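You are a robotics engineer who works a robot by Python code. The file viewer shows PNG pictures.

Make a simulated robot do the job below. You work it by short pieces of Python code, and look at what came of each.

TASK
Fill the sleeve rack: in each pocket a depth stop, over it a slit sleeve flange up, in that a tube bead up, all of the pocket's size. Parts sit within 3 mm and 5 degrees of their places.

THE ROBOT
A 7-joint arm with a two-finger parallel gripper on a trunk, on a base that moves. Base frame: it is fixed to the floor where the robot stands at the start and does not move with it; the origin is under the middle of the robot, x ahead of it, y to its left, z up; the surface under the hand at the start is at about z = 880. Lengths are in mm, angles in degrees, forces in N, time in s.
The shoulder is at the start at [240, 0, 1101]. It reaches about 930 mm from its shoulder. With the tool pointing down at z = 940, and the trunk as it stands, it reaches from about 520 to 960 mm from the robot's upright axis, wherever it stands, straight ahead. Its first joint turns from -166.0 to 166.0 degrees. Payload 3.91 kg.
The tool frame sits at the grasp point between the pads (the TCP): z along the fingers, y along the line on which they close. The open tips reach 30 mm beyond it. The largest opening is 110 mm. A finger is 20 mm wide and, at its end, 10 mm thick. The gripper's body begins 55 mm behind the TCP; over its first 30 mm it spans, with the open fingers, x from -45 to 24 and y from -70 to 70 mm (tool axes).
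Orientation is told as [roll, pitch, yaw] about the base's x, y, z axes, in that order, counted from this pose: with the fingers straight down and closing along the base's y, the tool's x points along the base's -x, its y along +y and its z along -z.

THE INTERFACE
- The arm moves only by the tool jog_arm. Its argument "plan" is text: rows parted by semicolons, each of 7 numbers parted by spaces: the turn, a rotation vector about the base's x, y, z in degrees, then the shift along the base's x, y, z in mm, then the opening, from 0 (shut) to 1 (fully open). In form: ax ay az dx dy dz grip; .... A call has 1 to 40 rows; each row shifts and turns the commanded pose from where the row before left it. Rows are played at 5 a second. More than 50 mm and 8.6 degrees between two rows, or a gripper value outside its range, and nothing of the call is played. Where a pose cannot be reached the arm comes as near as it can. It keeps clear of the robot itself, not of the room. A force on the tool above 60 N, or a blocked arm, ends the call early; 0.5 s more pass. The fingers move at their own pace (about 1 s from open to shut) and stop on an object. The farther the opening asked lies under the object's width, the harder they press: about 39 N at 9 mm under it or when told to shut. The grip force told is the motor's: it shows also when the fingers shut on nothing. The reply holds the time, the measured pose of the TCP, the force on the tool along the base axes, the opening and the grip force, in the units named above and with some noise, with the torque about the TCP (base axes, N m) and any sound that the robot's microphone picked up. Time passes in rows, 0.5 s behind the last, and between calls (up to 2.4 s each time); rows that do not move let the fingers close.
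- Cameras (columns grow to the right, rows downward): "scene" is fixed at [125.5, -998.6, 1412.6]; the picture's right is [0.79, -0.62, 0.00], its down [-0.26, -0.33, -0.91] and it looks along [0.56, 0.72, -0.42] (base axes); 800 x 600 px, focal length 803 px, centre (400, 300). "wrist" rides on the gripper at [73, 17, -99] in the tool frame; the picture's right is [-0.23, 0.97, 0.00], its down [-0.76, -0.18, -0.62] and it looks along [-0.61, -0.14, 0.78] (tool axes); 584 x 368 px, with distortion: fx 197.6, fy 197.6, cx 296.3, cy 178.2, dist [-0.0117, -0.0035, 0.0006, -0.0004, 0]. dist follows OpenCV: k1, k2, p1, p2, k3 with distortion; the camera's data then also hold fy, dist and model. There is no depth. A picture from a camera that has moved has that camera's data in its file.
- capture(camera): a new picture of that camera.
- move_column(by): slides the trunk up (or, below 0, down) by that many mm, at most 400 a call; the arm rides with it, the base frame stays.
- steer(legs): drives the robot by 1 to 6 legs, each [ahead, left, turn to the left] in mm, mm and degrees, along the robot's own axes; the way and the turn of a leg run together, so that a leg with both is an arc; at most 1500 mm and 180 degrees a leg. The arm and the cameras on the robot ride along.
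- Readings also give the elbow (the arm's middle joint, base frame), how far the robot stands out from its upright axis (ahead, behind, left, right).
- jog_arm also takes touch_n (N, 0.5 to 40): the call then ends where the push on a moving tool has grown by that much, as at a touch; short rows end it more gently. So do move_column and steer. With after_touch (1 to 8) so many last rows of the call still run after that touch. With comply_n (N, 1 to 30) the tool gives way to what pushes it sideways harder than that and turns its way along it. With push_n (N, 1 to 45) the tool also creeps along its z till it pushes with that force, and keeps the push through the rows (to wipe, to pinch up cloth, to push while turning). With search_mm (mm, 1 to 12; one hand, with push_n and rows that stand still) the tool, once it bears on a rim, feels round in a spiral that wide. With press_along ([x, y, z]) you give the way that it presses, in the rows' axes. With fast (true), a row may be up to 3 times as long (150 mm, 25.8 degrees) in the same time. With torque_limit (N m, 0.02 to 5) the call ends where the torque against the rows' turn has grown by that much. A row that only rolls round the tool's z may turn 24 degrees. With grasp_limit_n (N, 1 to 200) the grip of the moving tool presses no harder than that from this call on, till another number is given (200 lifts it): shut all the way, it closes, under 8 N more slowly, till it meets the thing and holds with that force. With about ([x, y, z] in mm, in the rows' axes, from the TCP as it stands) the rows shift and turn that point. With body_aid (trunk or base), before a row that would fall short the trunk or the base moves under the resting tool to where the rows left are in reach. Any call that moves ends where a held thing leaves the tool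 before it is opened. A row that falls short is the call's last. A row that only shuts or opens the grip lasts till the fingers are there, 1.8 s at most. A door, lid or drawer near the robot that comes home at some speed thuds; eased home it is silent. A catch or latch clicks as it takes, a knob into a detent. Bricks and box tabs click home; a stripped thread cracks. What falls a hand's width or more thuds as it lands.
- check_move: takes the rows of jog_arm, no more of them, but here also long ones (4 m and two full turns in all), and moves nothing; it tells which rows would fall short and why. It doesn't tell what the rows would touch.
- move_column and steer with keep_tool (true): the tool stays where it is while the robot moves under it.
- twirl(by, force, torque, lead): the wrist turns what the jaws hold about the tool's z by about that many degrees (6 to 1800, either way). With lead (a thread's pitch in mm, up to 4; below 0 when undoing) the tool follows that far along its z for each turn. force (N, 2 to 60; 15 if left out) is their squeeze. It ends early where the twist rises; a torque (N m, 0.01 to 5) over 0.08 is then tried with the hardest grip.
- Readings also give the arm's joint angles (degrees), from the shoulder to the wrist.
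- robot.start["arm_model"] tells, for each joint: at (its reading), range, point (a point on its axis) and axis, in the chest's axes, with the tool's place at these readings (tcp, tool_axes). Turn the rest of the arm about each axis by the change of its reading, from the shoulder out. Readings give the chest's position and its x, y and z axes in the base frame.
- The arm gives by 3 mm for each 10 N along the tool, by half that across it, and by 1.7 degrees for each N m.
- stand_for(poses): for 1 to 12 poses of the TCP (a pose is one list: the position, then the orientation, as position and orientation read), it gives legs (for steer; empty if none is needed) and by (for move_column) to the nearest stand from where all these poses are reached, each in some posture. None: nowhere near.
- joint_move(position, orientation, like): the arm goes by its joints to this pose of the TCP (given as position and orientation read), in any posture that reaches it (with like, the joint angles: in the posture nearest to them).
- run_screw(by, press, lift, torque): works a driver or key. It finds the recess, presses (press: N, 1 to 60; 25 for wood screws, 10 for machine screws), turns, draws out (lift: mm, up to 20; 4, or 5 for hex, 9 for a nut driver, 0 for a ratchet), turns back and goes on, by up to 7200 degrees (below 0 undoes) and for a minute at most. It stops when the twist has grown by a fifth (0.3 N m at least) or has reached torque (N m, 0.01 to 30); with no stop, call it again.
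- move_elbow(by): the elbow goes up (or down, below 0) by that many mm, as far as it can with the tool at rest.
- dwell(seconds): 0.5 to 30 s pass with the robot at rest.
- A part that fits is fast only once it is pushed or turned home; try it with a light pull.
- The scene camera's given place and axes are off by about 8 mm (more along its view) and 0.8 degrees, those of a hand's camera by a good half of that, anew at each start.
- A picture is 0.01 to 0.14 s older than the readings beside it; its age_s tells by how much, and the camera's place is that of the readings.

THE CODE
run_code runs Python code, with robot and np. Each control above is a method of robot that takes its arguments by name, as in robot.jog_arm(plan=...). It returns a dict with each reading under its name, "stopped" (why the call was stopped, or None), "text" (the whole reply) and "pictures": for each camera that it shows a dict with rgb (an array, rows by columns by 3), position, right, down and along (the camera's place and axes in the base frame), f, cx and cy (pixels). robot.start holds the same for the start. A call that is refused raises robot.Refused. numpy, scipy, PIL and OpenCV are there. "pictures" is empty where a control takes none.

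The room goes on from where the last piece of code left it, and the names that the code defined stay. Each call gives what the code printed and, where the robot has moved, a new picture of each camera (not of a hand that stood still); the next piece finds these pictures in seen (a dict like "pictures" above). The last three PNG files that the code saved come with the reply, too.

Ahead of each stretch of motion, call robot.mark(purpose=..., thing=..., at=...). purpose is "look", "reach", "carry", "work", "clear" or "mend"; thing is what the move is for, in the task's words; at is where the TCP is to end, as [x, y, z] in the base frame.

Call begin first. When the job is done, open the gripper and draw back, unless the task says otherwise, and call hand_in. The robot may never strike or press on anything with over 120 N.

Request:
begin()

```text
The code runs in /workdir/runs/start0.
t: 0.0
position: [502.4, 157.1, 1118.7]
orientation: [0.0, 0.0, 0.1]
force: [-0.6, 0.7, 0.8]
torque: [0.03, 0.0, 0.0]
grip_width: 110.0
finger_force: 0.0
joint angles: [-96.2, 100.3, 54.9, 128.2, 58.6, 109.5, 139.1]
elbow: [229.4, 352.5, 1184.8]
trunk travel left (down, up): [-616.0, 66.0]
robot x, y, heading: [0.6, -2.9, -0.2]
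stands out: [554.0, 340.0, 425.0, 340.0]
chest position: [140.3, -0.6, 1101.4]
chest axes: [[1.0, 0.0, 0.0], [0.0, 1.0, 0.0], [0.0, 0.0, 1.0]]
at 0 s; pictures: scene, wrist
```

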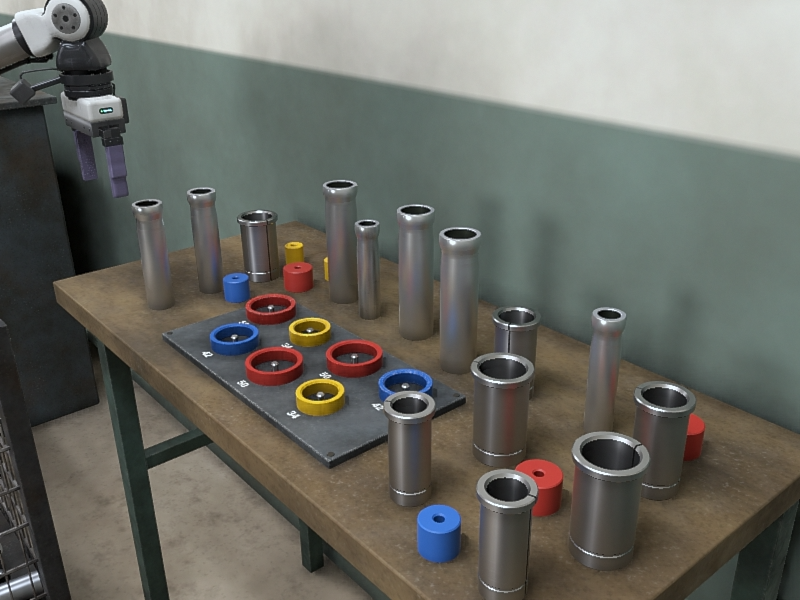

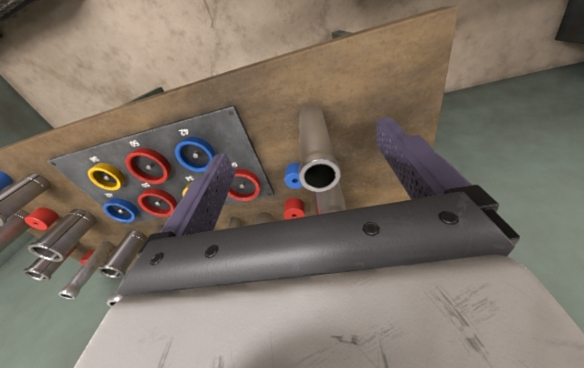

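```python
from PIL import Image
import cv2, os
print(robot.start.keys())
for k,v in robot.start.items():
    if k not in('pictures','text'): print(k, v)
P=robot.start['pictures']
for c in P:
    print(c,{k:v for k,v in P[c].items() if k!='rgb'})
S0=P['scene'];W0=P['wrist']
def crop(p,box,s,name):
    im=Image.fromarray(p['rgb'] if isinstance(p,dict) else p).crop(box)
    im=im.resize((int(im.width*s),int(im.height*s)),Image.BICUBIC); im.save(name)
crop(S0,(110,160,430,400),4,'a.png')
crop(S0,(360,280,740,600),3.5,'b.png')
crop(W0,(0,60,380,320),3.5,'c.png')
print(os.getcwd())
```

```text
dict_keys(['stopped', 'text', 't', 'position', 'orientation', 'force', 'torque', 'grip_width', 'finger_force', 'joint angles', 'elbow', 'trunk travel left (down, up)', 'robot x, y, heading', 'stands out', 'chest position', 'chest axes', 'pictures', 'arm_model'])
stopped None
t 0.0
position [502.4, 157.1, 1118.7]
orientation [0.0, 0.0, 0.1]
force [-0.6, 0.7, 0.8]
torque [0.03, 0.0, 0.0]
grip_width 110.0
finger_force 0.0
joint angles [-96.2, 100.3, 54.9, 128.2, 58.6, 109.5, 139.1]
elbow [229.4, 352.5, 1184.8]
trunk travel left (down, up) [-616.0, 66.0]
robot x, y, heading [0.6, -2.9, -0.2]
stands out [554.0, 340.0, 425.0, 340.0]
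chest position [140.3, -0.6, 1101.4]
chest axes [[1.0, 0.0, 0.0], [0.0, 1.0, 0.0], [0.0, 0.0, 1.0]]
arm_model {'at': [-96.23, 100.33, 54.86, 128.21, 58.6, 109.48, 139.1], 'range': [[-164.0, 164.0], [-66.0, 124.0], [-147.0, 147.0], [2.0, 147.0], [-164.0, 164.0], [-115.0, 115.0], [-172.0, 172.0]], 'point': [[100.0, 0.0, 100.0], [100.0, 0.0, 0.0], [88.5, 105.6, 19.4], [90.6, 351.6, 84.6], [187.9, 307.4, 140.4], [362.6, 156.7, 222.1], [362.6, 156.7, 152.1]], 'axis': [[0.0, 0.0, -1.0], [0.9941, 0.1085, 0.0], [-0.1068, 0.978, 0.1794], [0.5563, 0.2083, -0.8045], [0.7136, -0.6158, 0.334], [0.6533, 0.7571, 0.0001], [0.0005, -0.0003, -1.0]], 'slides': [False, False, False, False, False, False, False], 'tcp': [362.7, 156.6, 17.1], 'tool_axes': [[-1.0, -0.0019, -0.0005], [-0.0019, 1.0, -0.0003], [0.0005, -0.0003, -1.0]]}
scene {'position': array([ 125.5, -998.6, 1412.6]), 'right': array([ 0.7882, -0.6154,  0.    ]), 'down': array([-0.2559, -0.3278, -0.9094]), 'along': array([ 0.5597,  0.7168, -0.4159]), 'f': 803.4, 'cx': 400.0, 'cy': 300.0, 'age_s': 0.089}
wrist {'position': array([ 428.6,  173.8, 1216. ]), 'right': array([ 2.258e-01,  9.742e-01, -4.000e-04]), 'down': array([ 0.7616, -0.1763,  0.6236]), 'along': array([ 0.6075, -0.1411, -0.7817]), 'f': 197.6, 'cx': 296.3, 'cy': 178.2, 'fy': 197.6, 'dist': array([-0.0117, -0.0035,  0.0006, -0.0004,  0.    ]), 'model': 'radial', 'age_s': 0.098}
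/workdir/runs/start0
at 0 s; pictures: a.png, b.png, c.png
```

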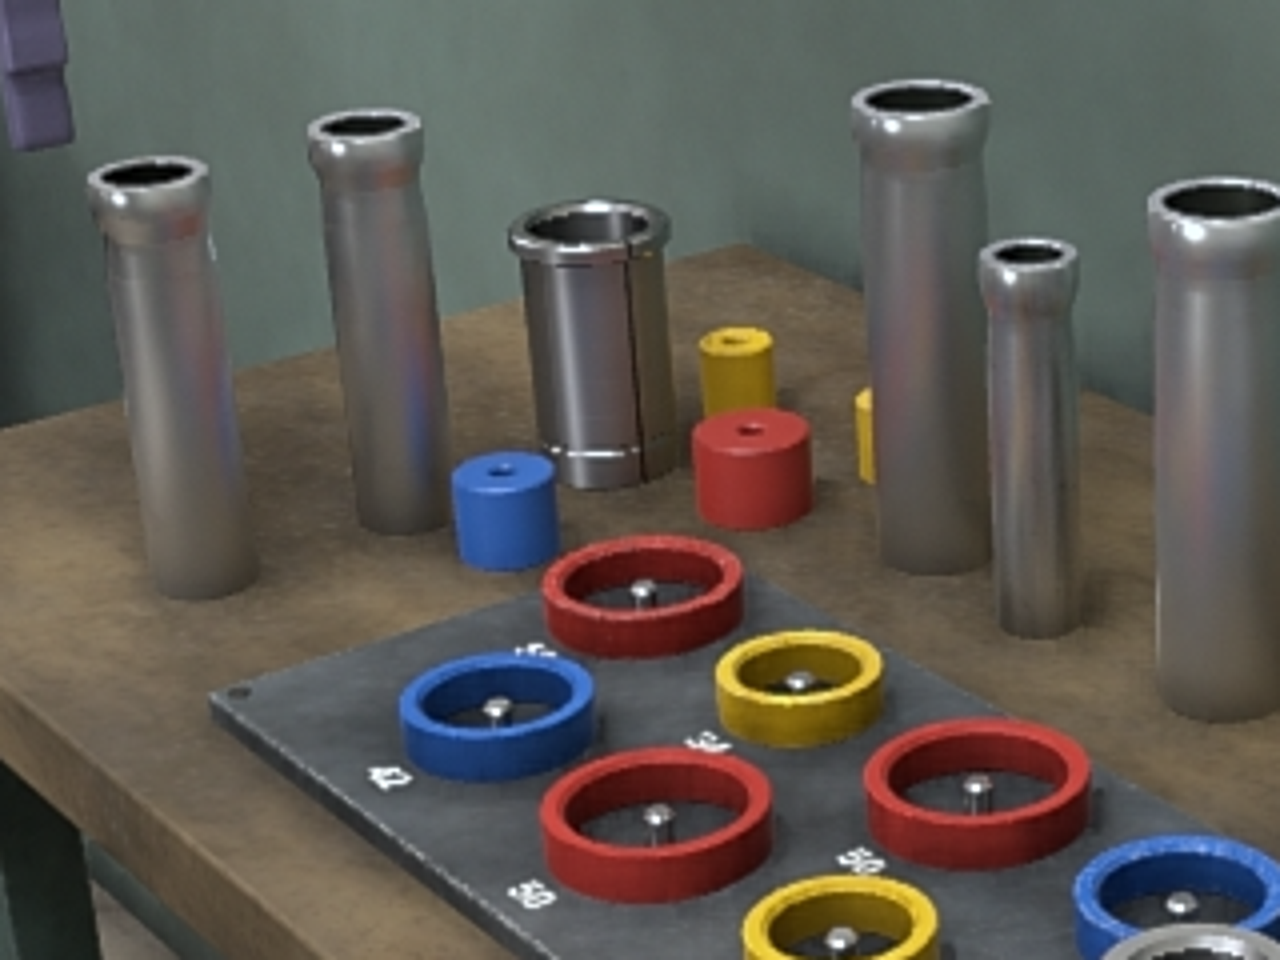

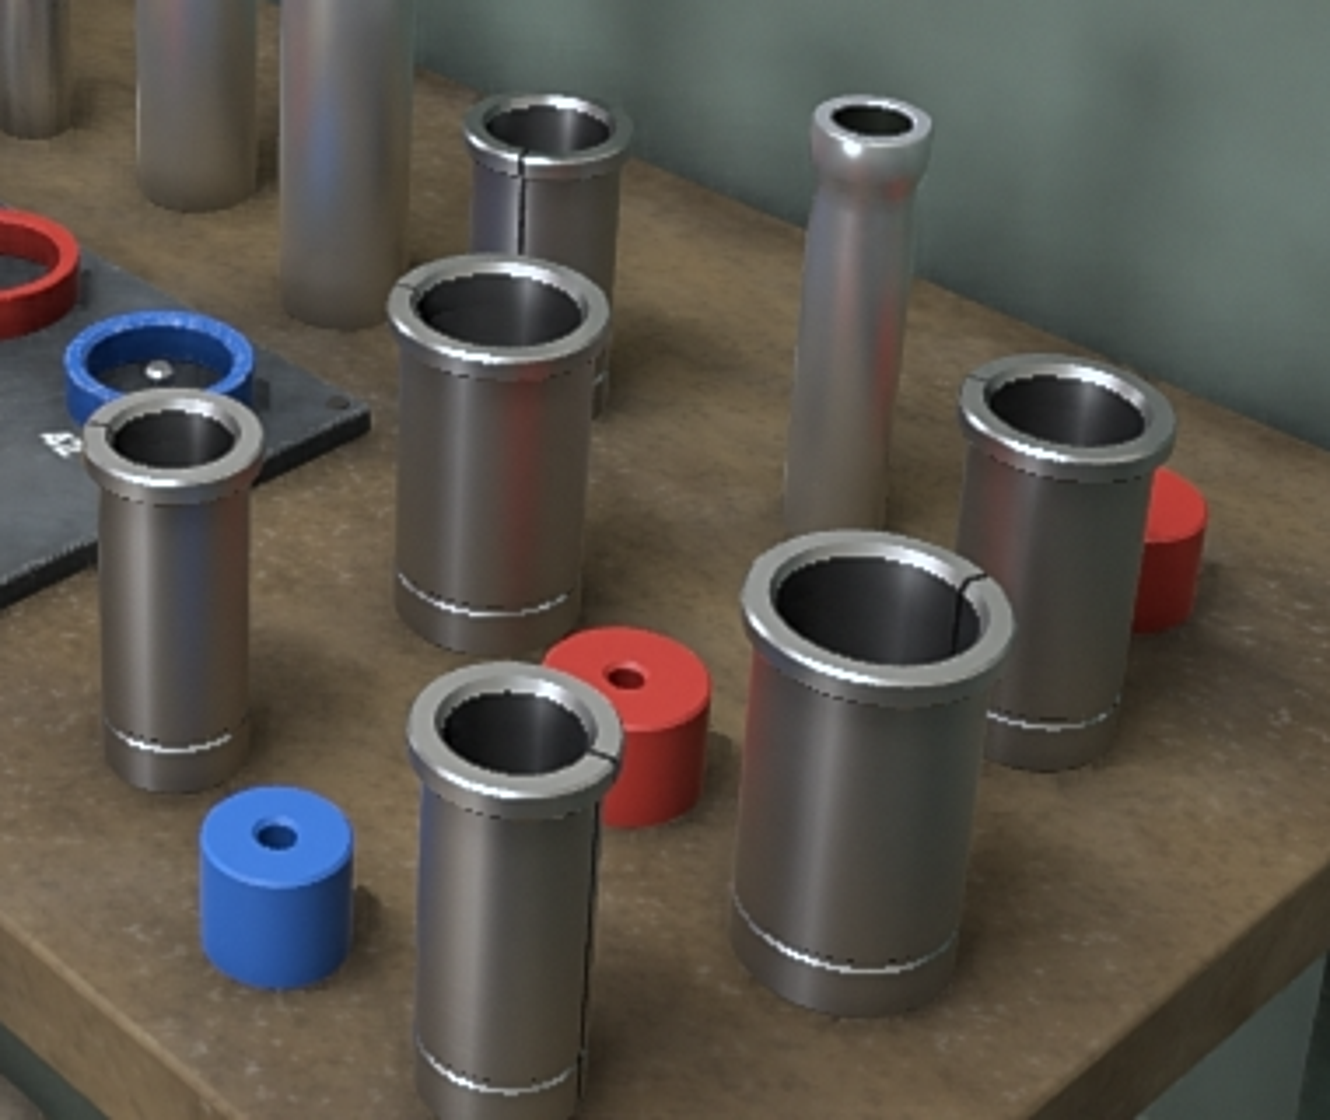

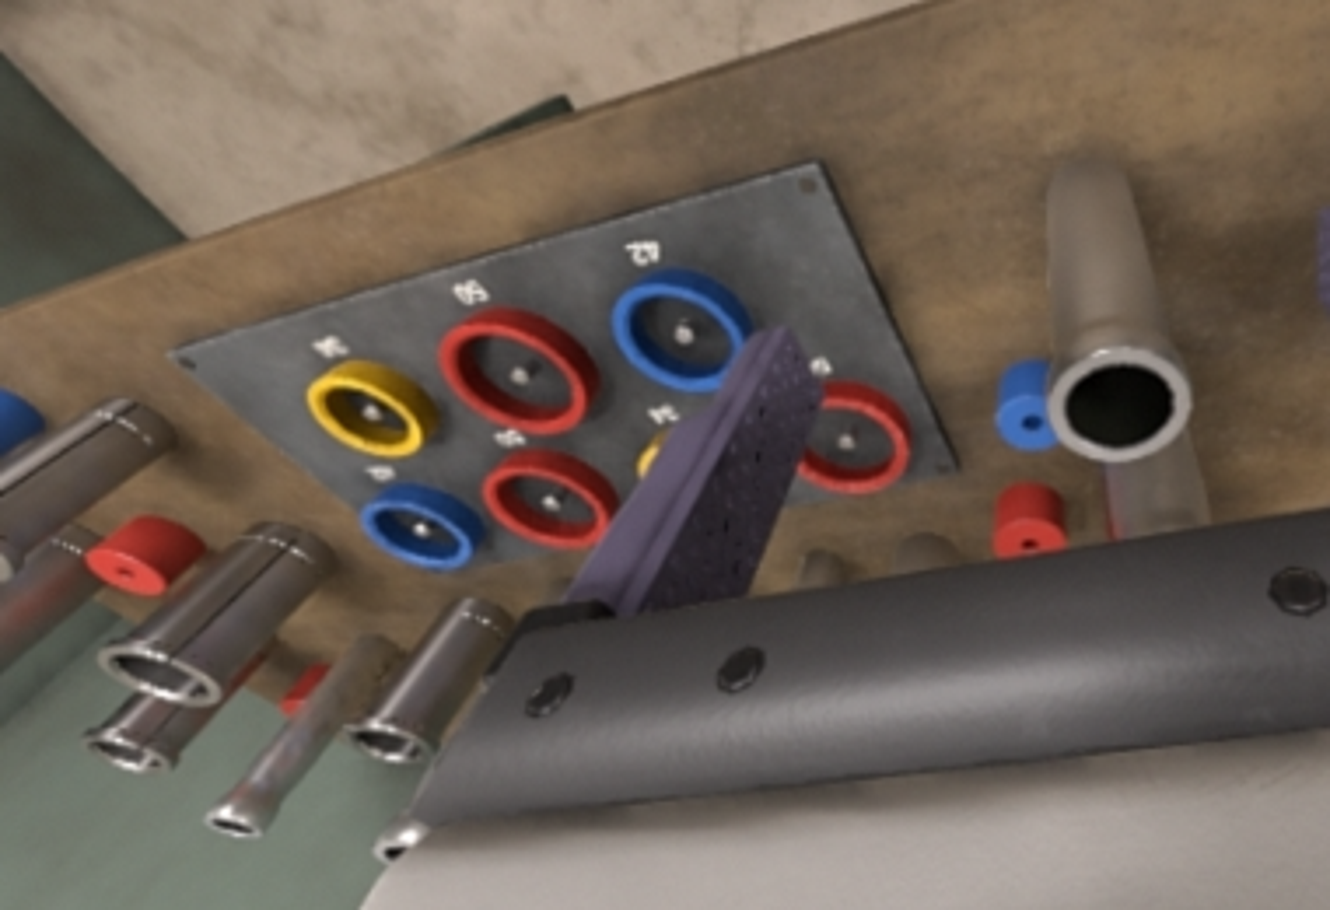

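```python
import time
def avg(cam,n=8):
    ims=[];p=None
    for i in range(n):
        r=robot.capture(camera=cam);p=r['pictures'][cam];ims.append(p['rgb'].astype(np.float32))
    q=dict(p);q['rgbf']=np.mean(ims,0);q['rgb']=np.clip(q['rgbf']+.5,0,255).astype(np.uint8);q['r']={k:v for k,v in r.items() if k!='pictures'}
    return q
t0=time.time()
S0=avg('scene',8);W0=avg('wrist',8)
print(time.time()-t0, W0['r']['text'])
def proj(p,X):
    X=np.asarray(X,float);d=X-p['position']
    z=d@p['along'];x=d@p['right']/z;y=d@p['down']/z
    if 'dist' in p:
        k1,k2,p1,p2,k3=p['dist'];r2=x*x+y*y;k=1+k1*r2+k2*r2*r2+k3*r2**3
        x,y=x*k+2*p1*x*y+p2*(r2+2*x*x),y*k+p1*(r2+2*y*y)+2*p2*x*y
    return np.stack([p['cx']+p['f']*x,p['cy']+p.get('fy',p['f'])*y],-1)
def ray(p,uv):
    uv=np.asarray(uv,float)
    x=(uv[...,0]-p['cx'])/p['f'];y=(uv[...,1]-p['cy'])/p.get('fy',p['f'])
    if 'dist' in p:
        k1,k2,p1,p2,k3=p['dist'];x0,y0=x.copy(),y.copy()
        for i in range(12):
            r2=x*x+y*y;k=1+k1*r2+k2*r2*r2+k3*r2**3
            x,y=(x0-2*p1*x*y-p2*(r2+2*x*x))/k,(y0-p1*(r2+2*y*y)-2*p2*x*y)/k
    d=x[...,None]*p['right']+y[...,None]*p['down']+p['along']
    return d/np.linalg.norm(d,axis=-1,keepdims=True)
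def onz(p,uv,z):
    d=ray(p,uv);return p['position']+d*((z-p['position'][2])/d[...,2])[...,None]
def tri(obs):
    A=np.zeros((3,3));b=np.zeros(3)
    for p,uv in obs:
        d=ray(p,uv);M=np.eye(3)-np.outer(d,d);A+=M;b+=M@p['position']
    X=np.linalg.solve(A,b)
    return X,[np.round(proj(p,X)-uv,1) for p,uv in obs]
np.set_printoptions(precision=2,suppress=True,linewidth=150)
pins={'B1':((498/4+110,708/4+160),(684/3.5,334/3.5+60)),'R1':((658/4+110,815/4+160),(521/3.5,375/3.5+60)),'Y1':((842/4+110,939/4+160),(372/3.5,412/3.5+60)),
'R2':((644/4+110,590/4+160),(847/3.5,441/3.5+60)),'R3':((978/4+110,785/4+160),(551/3.5,502/3.5+60)),'B2':((1182/4+110,904/4+160),(421/3.5,528/3.5+60)),
'c1':((210/4+110,695/4+160),(818/3.5,162/3.5+60))}
for k,(a,b) in pins.items(): print(k,*tri([(S0,np.array(a)),(W0,np.array(b))]))
for uv in [(54,283),(298,221),(657,600),(800,496),(800,427),(400,600)]: print(uv,onz(S0,uv,880))
crop(S0,(150,270,480,480),4,'a.png')
crop(S0,(0,0,800,600),2,'b.png')
crop(W0,(0,0,584,368),2.5,'c.png')
```

```text
12.275673151016235 taken
B1 [571.76 -55.39 894.83] [array([ 4.5, -3.6]), array([-0.6, -4.2])]
R1 [ 575.58 -159.89  895.67] [array([ 4.1, -3.6]), array([-0.6, -3.6])]
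Y1 [ 578.97 -265.34  896.49] [array([ 3.7, -3.5]), array([-0.5, -2.9])]
R2 [662.14   1.09 895.3 ] [array([ 3.6, -4. ]), array([-0.4, -3.9])]
R3 [ 669.16 -208.86  896.66] [array([ 2.9, -3.5]), array([-0.2, -2.7])]
B2 [ 672.52 -314.14  897.1 ] [array([ 2.4, -3. ]), array([-0.1, -2. ])]
c1 [506.76  46.81 877.89] [array([ 5.1, -2.6]), array([-0.7, -5.1])]
(54, 283) [428.5  329.04 880.  ]
(298, 221) [916.37 350.8  880.  ]
(657, 600) [ 630.46 -718.35  880.  ]
(800, 496) [ 868.5  -722.65  880.  ]
(800, 427) [ 993.11 -657.35  880.  ]
(400, 600) [ 452.71 -579.56  880.  ]
at 0 s; pictures: a.png, b.png, c.png
```

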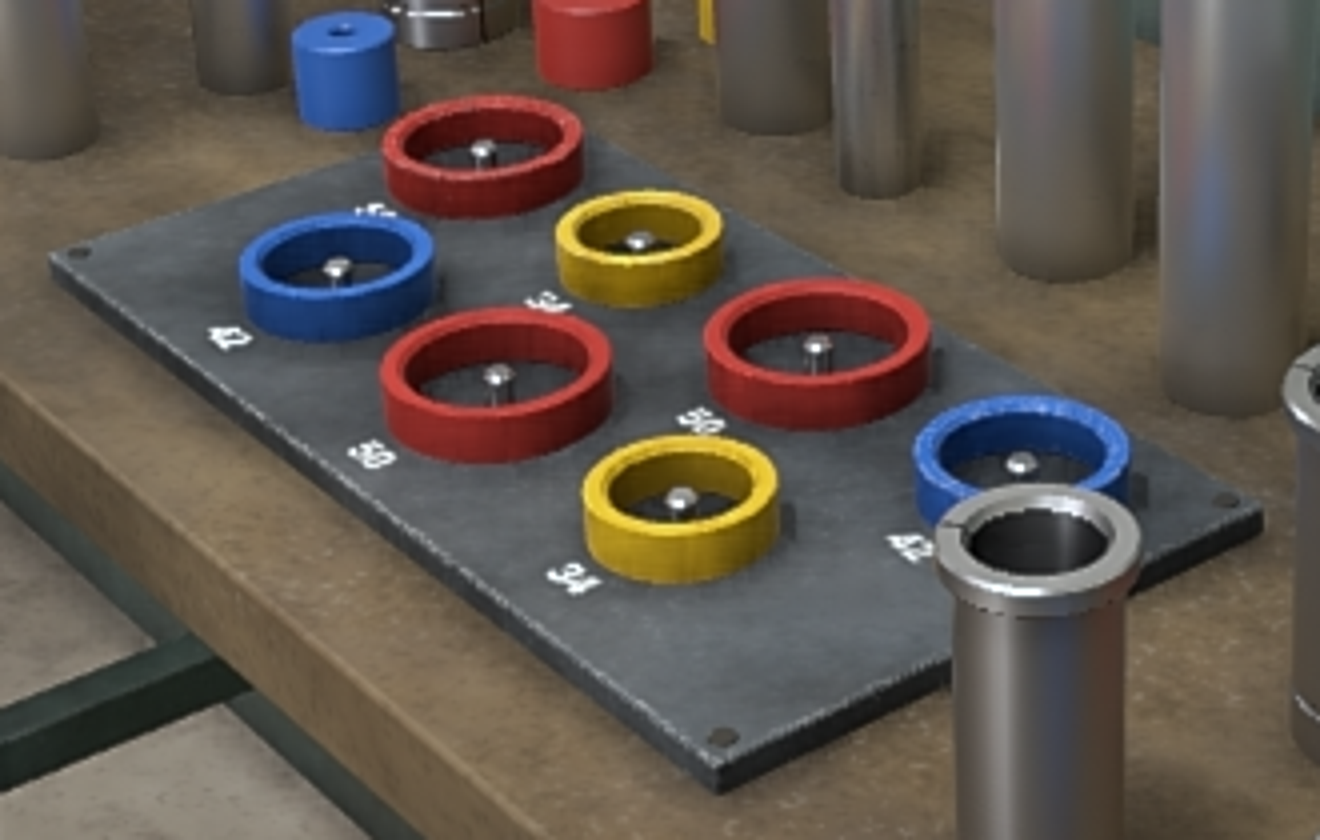

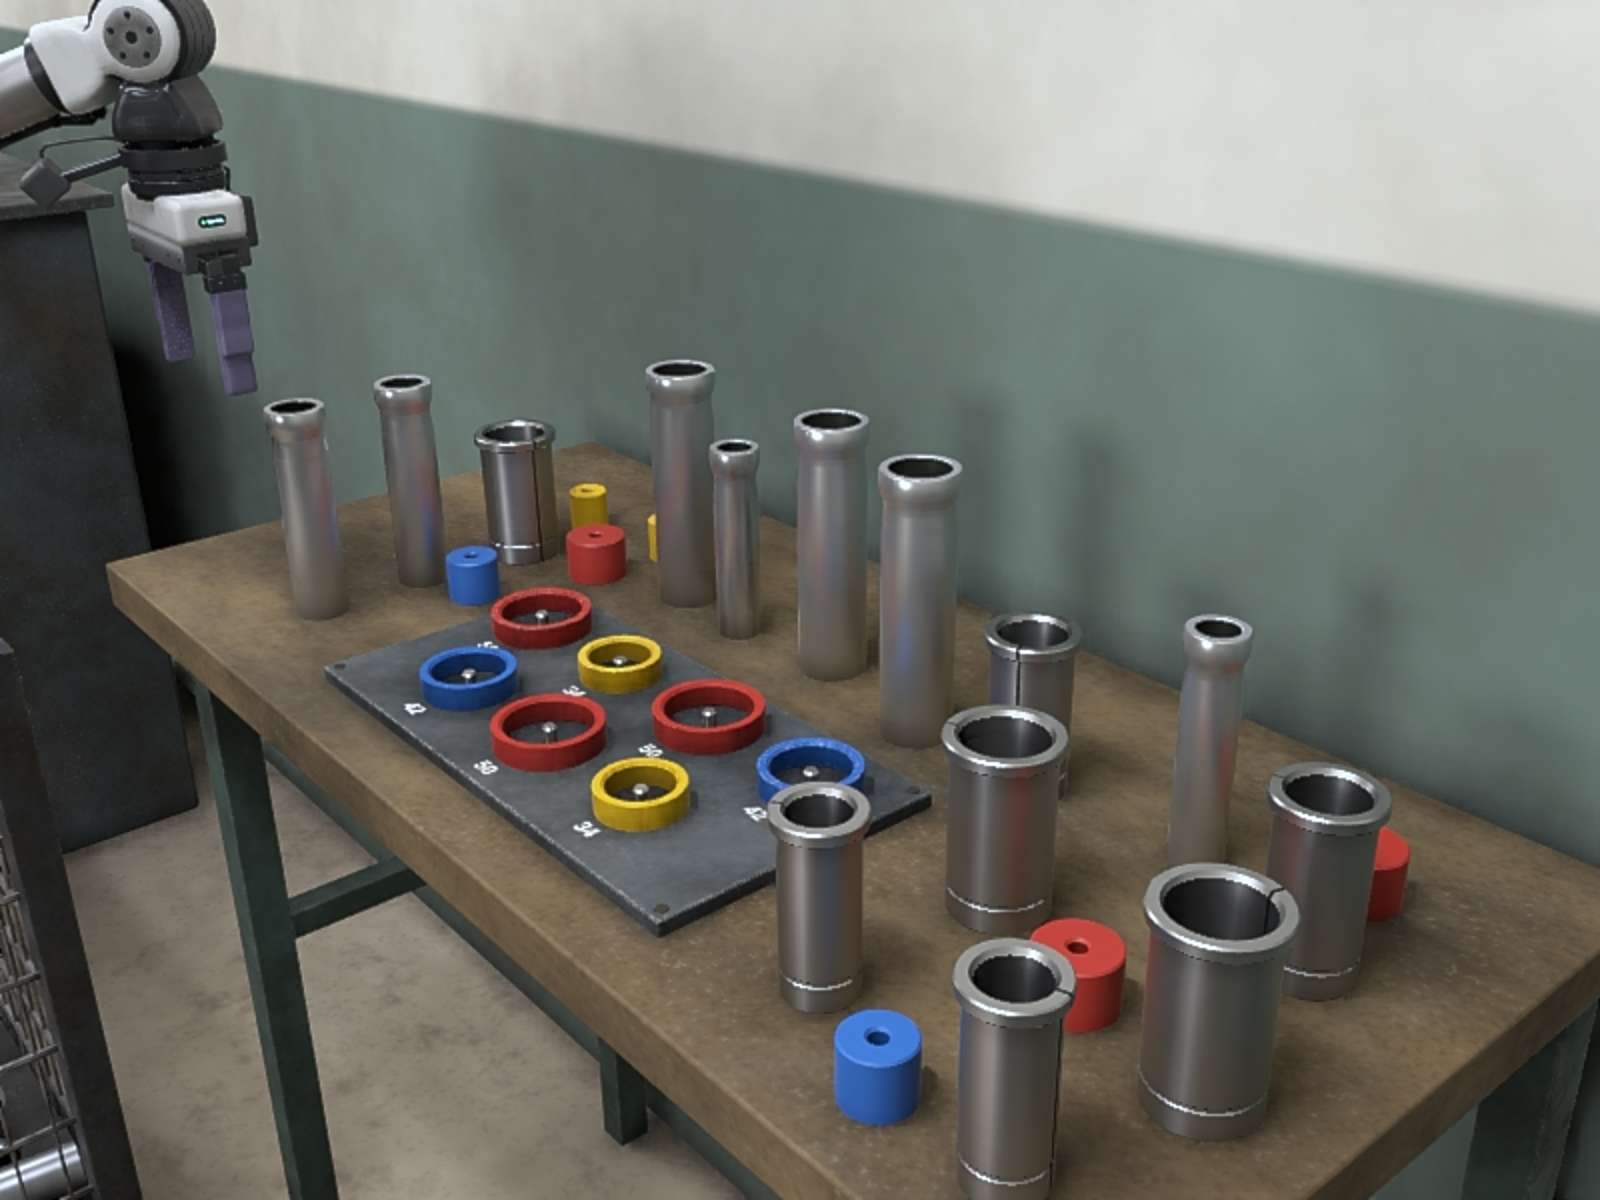

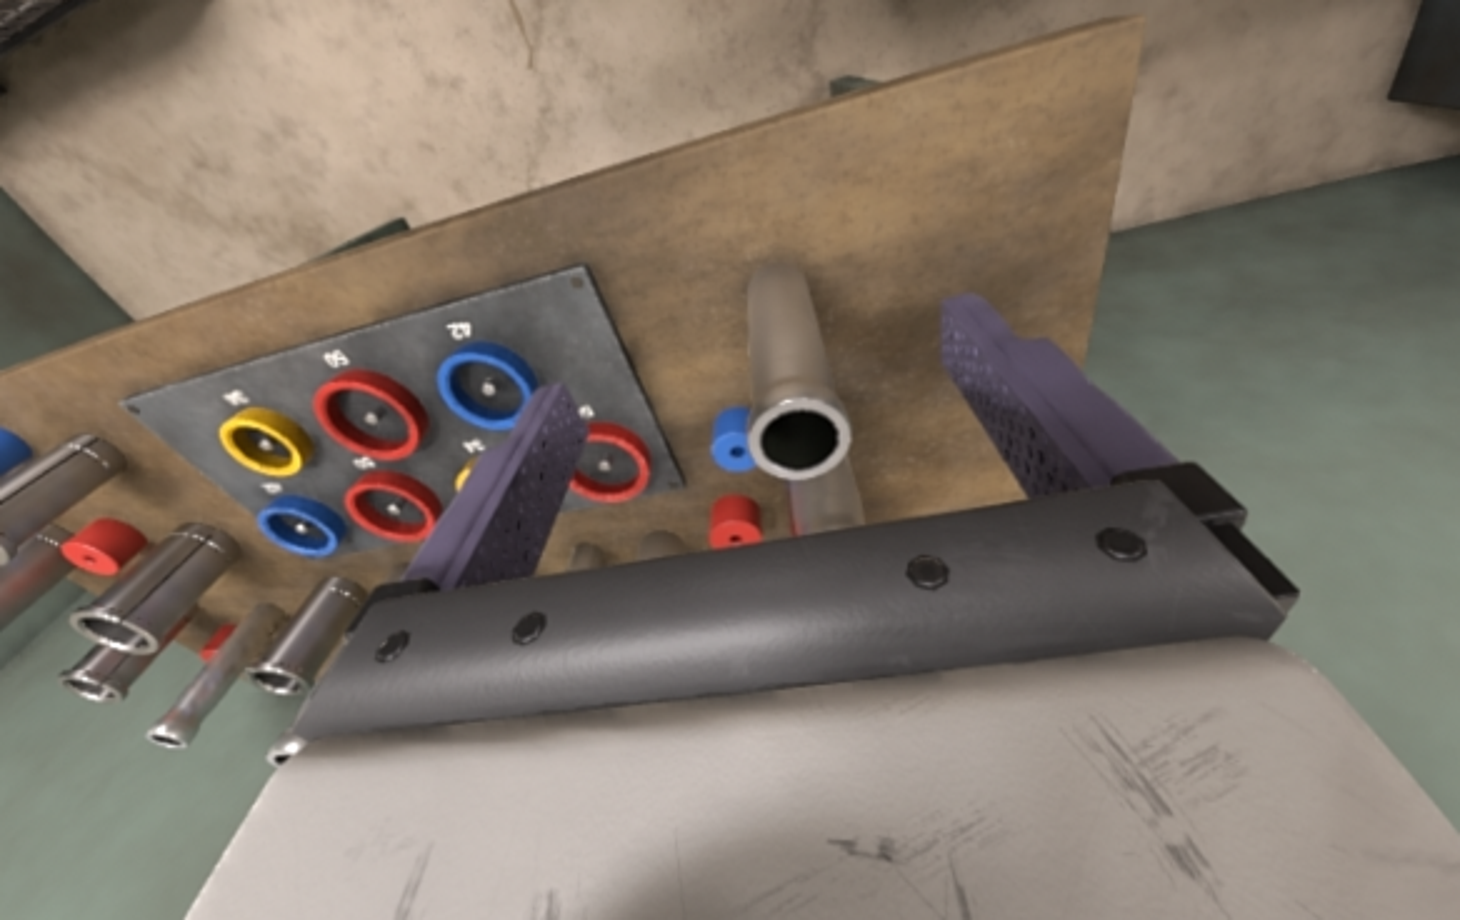

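```python
from scipy.optimize import least_squares
from scipy.spatial.transform import Rotation as Rot
from scipy import ndimage as ndi
# name: top centre, top width, bottom front point, body width (2x picture)
raw={'T1':((294,407),61,(321,618),57),'T2':((402,383),57,(422,587),51),'T3':((680,369),69,(688,606),62),'T4':((734,446),49,(738,639),45),
'T5':((831,420),75,(832,680),69),'T6':((920,467),85,(917,747),74),'T7':((1218,628),69,None,58),
'S1':((515,432),81,(523,564),68),'S2':((1033,632),97,None,80),'S3':((1005,733),128,(997,932),106),'S4':((820,808),103,(820,1012),83),
'S5':((1014,975),124,None,96),'S6':((1221,905),156,(1197,1138),130),'S7':((1330,792),123,(1310,999),96),
'Db1':((471,555),52,(474,605),50),'Db2':((877,1037),87,(877,1124),85),'Dr1':((596,535),60,(597,584),58),'Dr2':((1077,946),97,(1074,1032),94),'Dy1':((588,491),38,None,37)}
ZT=872
for k,(t,w,b,wb) in raw.items():
    if b is None: continue
    t=np.array(t)/2;b=np.array(b)/2
    B=onz(S0,b,ZT);dep=(B-S0['position'])@S0['along']
    h=B-S0['position'];h[2]=0;h/=np.linalg.norm(h)
    D=wb/2*(dep+18)/S0['f']/np.hypot(1,(b[0]-400)/803);C=B+h*D/2
    f=least_squares(lambda z:proj(S0,[C[0],C[1],z[0]])-t,[1000])
    dt=(np.array([C[0],C[1],f.x[0]])-S0['position'])@S0['along']
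    print(k,C[:2],'D %.1f'%D,'H %.1f'%(f.x[0]-ZT),'Dtop %.1f'%(w/2*dt/S0['f']/np.hypot(1,(t[0]-400)/803)),f.fun)
print(proj(S0,[[502.4-10,157.1-65,1088.7],[502.4+10,157.1-65,1088.7],[502.4-10,157.1+55,1088.7],[502.4+10,157.1+55,1088.7]]))
print(proj(W0,[[502.4-10,157.1-55,1088.7],[502.4+10,157.1-55,1088.7],[502.4-10,157.1+55,1088.7],[502.4+10,157.1+55,1088.7]]))
crop(S0,(0,0,160,220),6,'a.png')
crop(W0,(150,100,520,260),4,'b.png')
print(W0['r'])
```

```text
T1 [541.26 159.53] D 43.7 H 166.9 Dtop 44.1 [-0.9   0.12]
T2 [631.77 163.97] D 41.4 H 167.8 Dtop 43.8 [-0.88  0.09]
T3 [788.98   0.26] D 50.3 H 188.9 Dtop 52.8 [ 0.25 -0.01]
T4 [781.33 -80.09] D 35.0 H 150.2 Dtop 36.2 [ 0.31 -0.01]
T5 [ 801.23 -172.07] D 51.1 H 190.0 Dtop 52.1 [1.74 0.02]
T6 [ 785.72 -284.65] D 50.6 H 190.8 Dtop 54.2 [3.39 0.12]
S1 [725.88 161.8 ] D 57.8 H 108.2 Dtop 66.9 [-1.11  0.09]
S3 [ 687.47 -464.42] D 59.8 H 110.0 Dtop 69.3 [2.18 0.14]
S4 [ 558.97 -460.87] D 44.0 H 109.9 Dtop 51.7 [0.69 0.  ]
S6 [ 652.31 -640.19] D 60.4 H 110.2 Dtop 68.6 [3.5  0.47]
S7 [ 775.33 -615.43] D 49.0 H 111.0 Dtop 59.4 [6.78 1.11]
Db1 [649.17 104.73] D 39.9 H 35.3 Dtop 41.0 [-0.78  0.07]
Db2 [ 529.13 -542.84] D 41.0 H 34.5 Dtop 41.3 [1.15 0.03]
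Dr1 [752.37  82.37] D 48.2 H 33.9 Dtop 49.5 [-0.87  0.05]
Dr2 [ 655.87 -554.39] D 48.2 H 35.6 Dtop 49.1 [2.33 0.21]
[[126.42 187.66]
 [140.3  185.15]
 [ 96.79 169.5 ]
 [109.96 167.33]]
[[222.65 154.09]
 [233.73 174.62]
 [373.   122.59]
 [372.78 147.89]]
{'stopped': None, 'text': 'taken', 'taken': ''}
at 0 s; pictures: a.png, b.png
```

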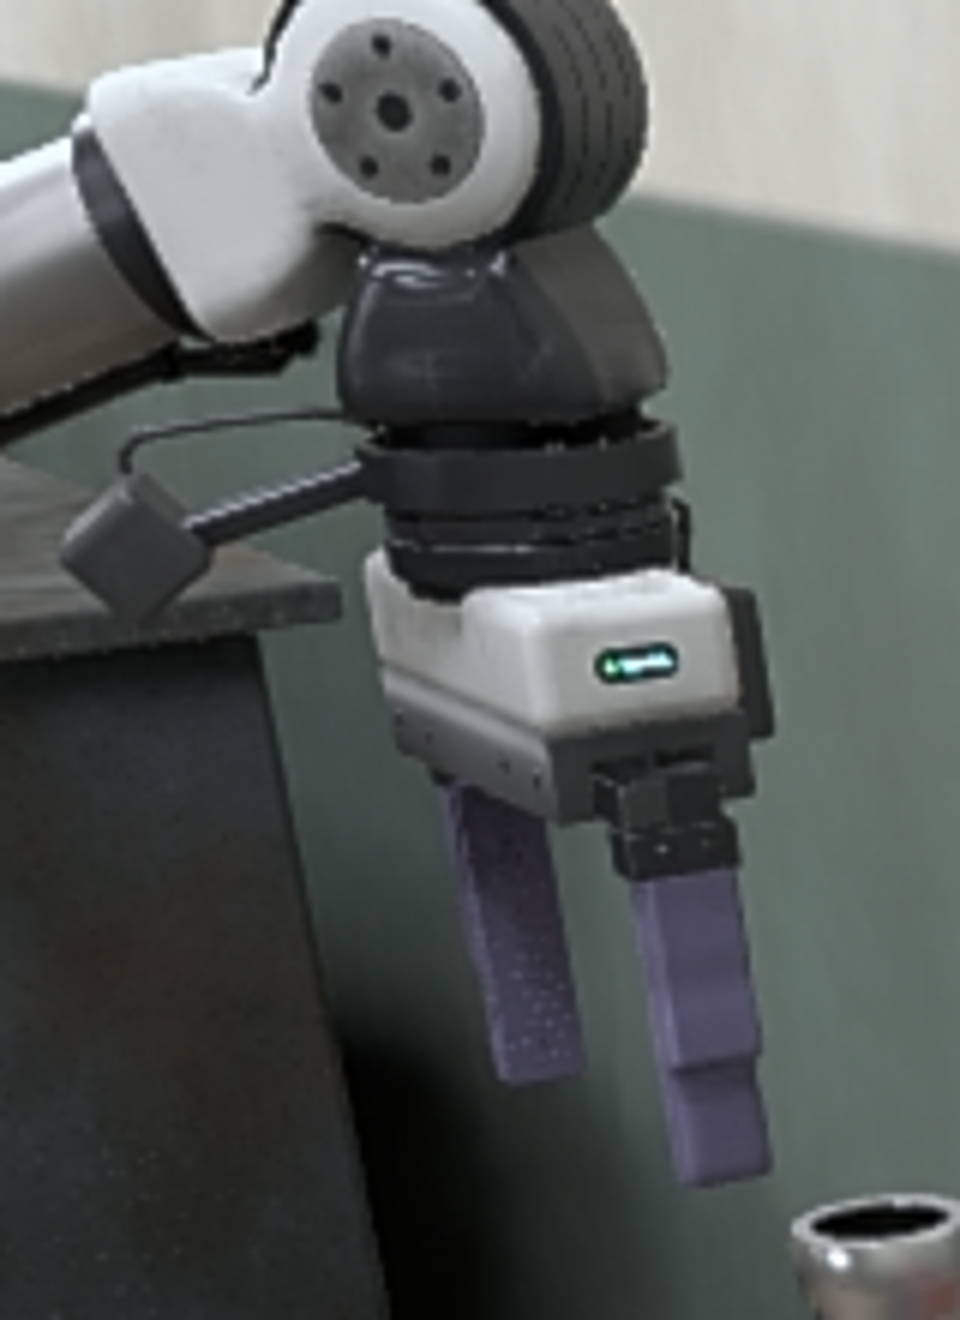

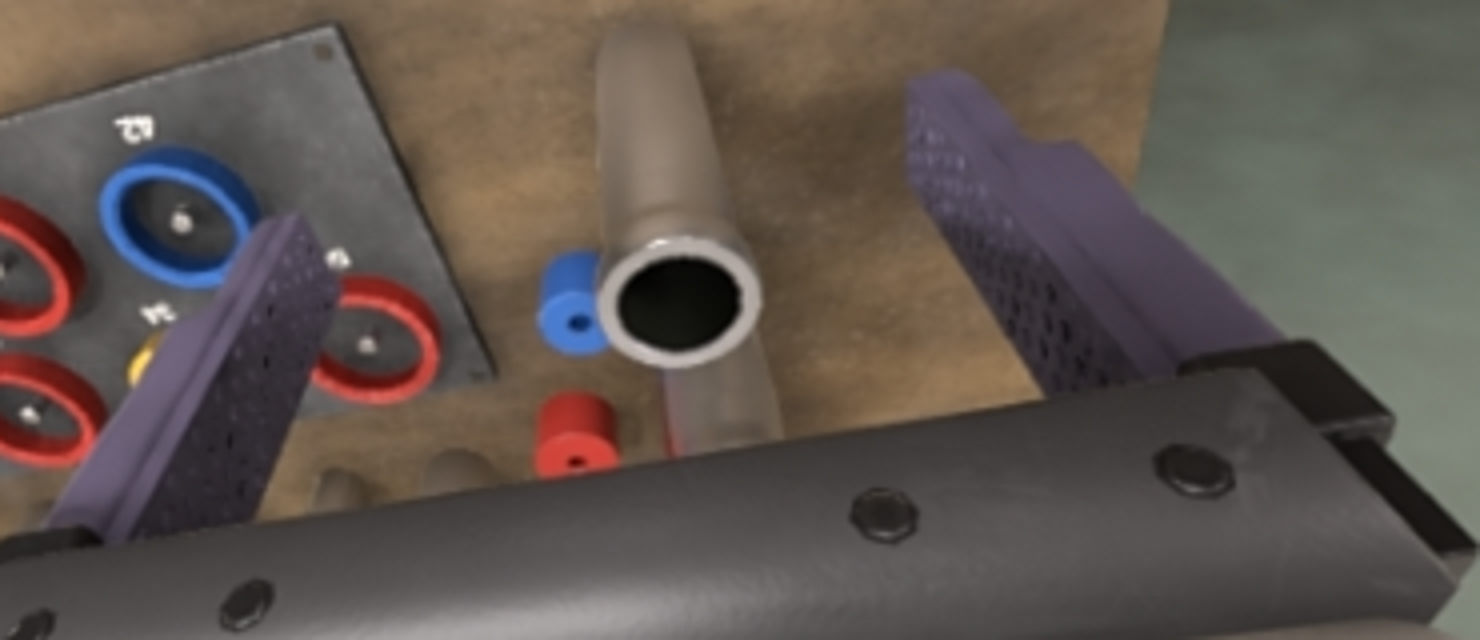

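```python
crop(S0,(235,325,395,425),8,'a.png')
crop(S0,(405,420,665,600),5.5,'b.png')
crop(S0,(385,195,505,385),6,'c.png')
print(onz(W0,(38,2),0),onz(W0,(2,35),0),onz(W0,(557,39),0), onz(S0,(312,572),0), onz(W0,(340,33),0),onz(W0,(162,90),0))
```

```text
[   46.65 -1001.76     0.  ] [   91.99 -1326.13     0.  ] [ 774.26 1488.87    0.  ] [880.27 315.32   0.  ] [519.23 376.49   0.  ] [ 553.47 -661.25    0.  ]
at 0 s; pictures: a.png, b.png, c.png
```

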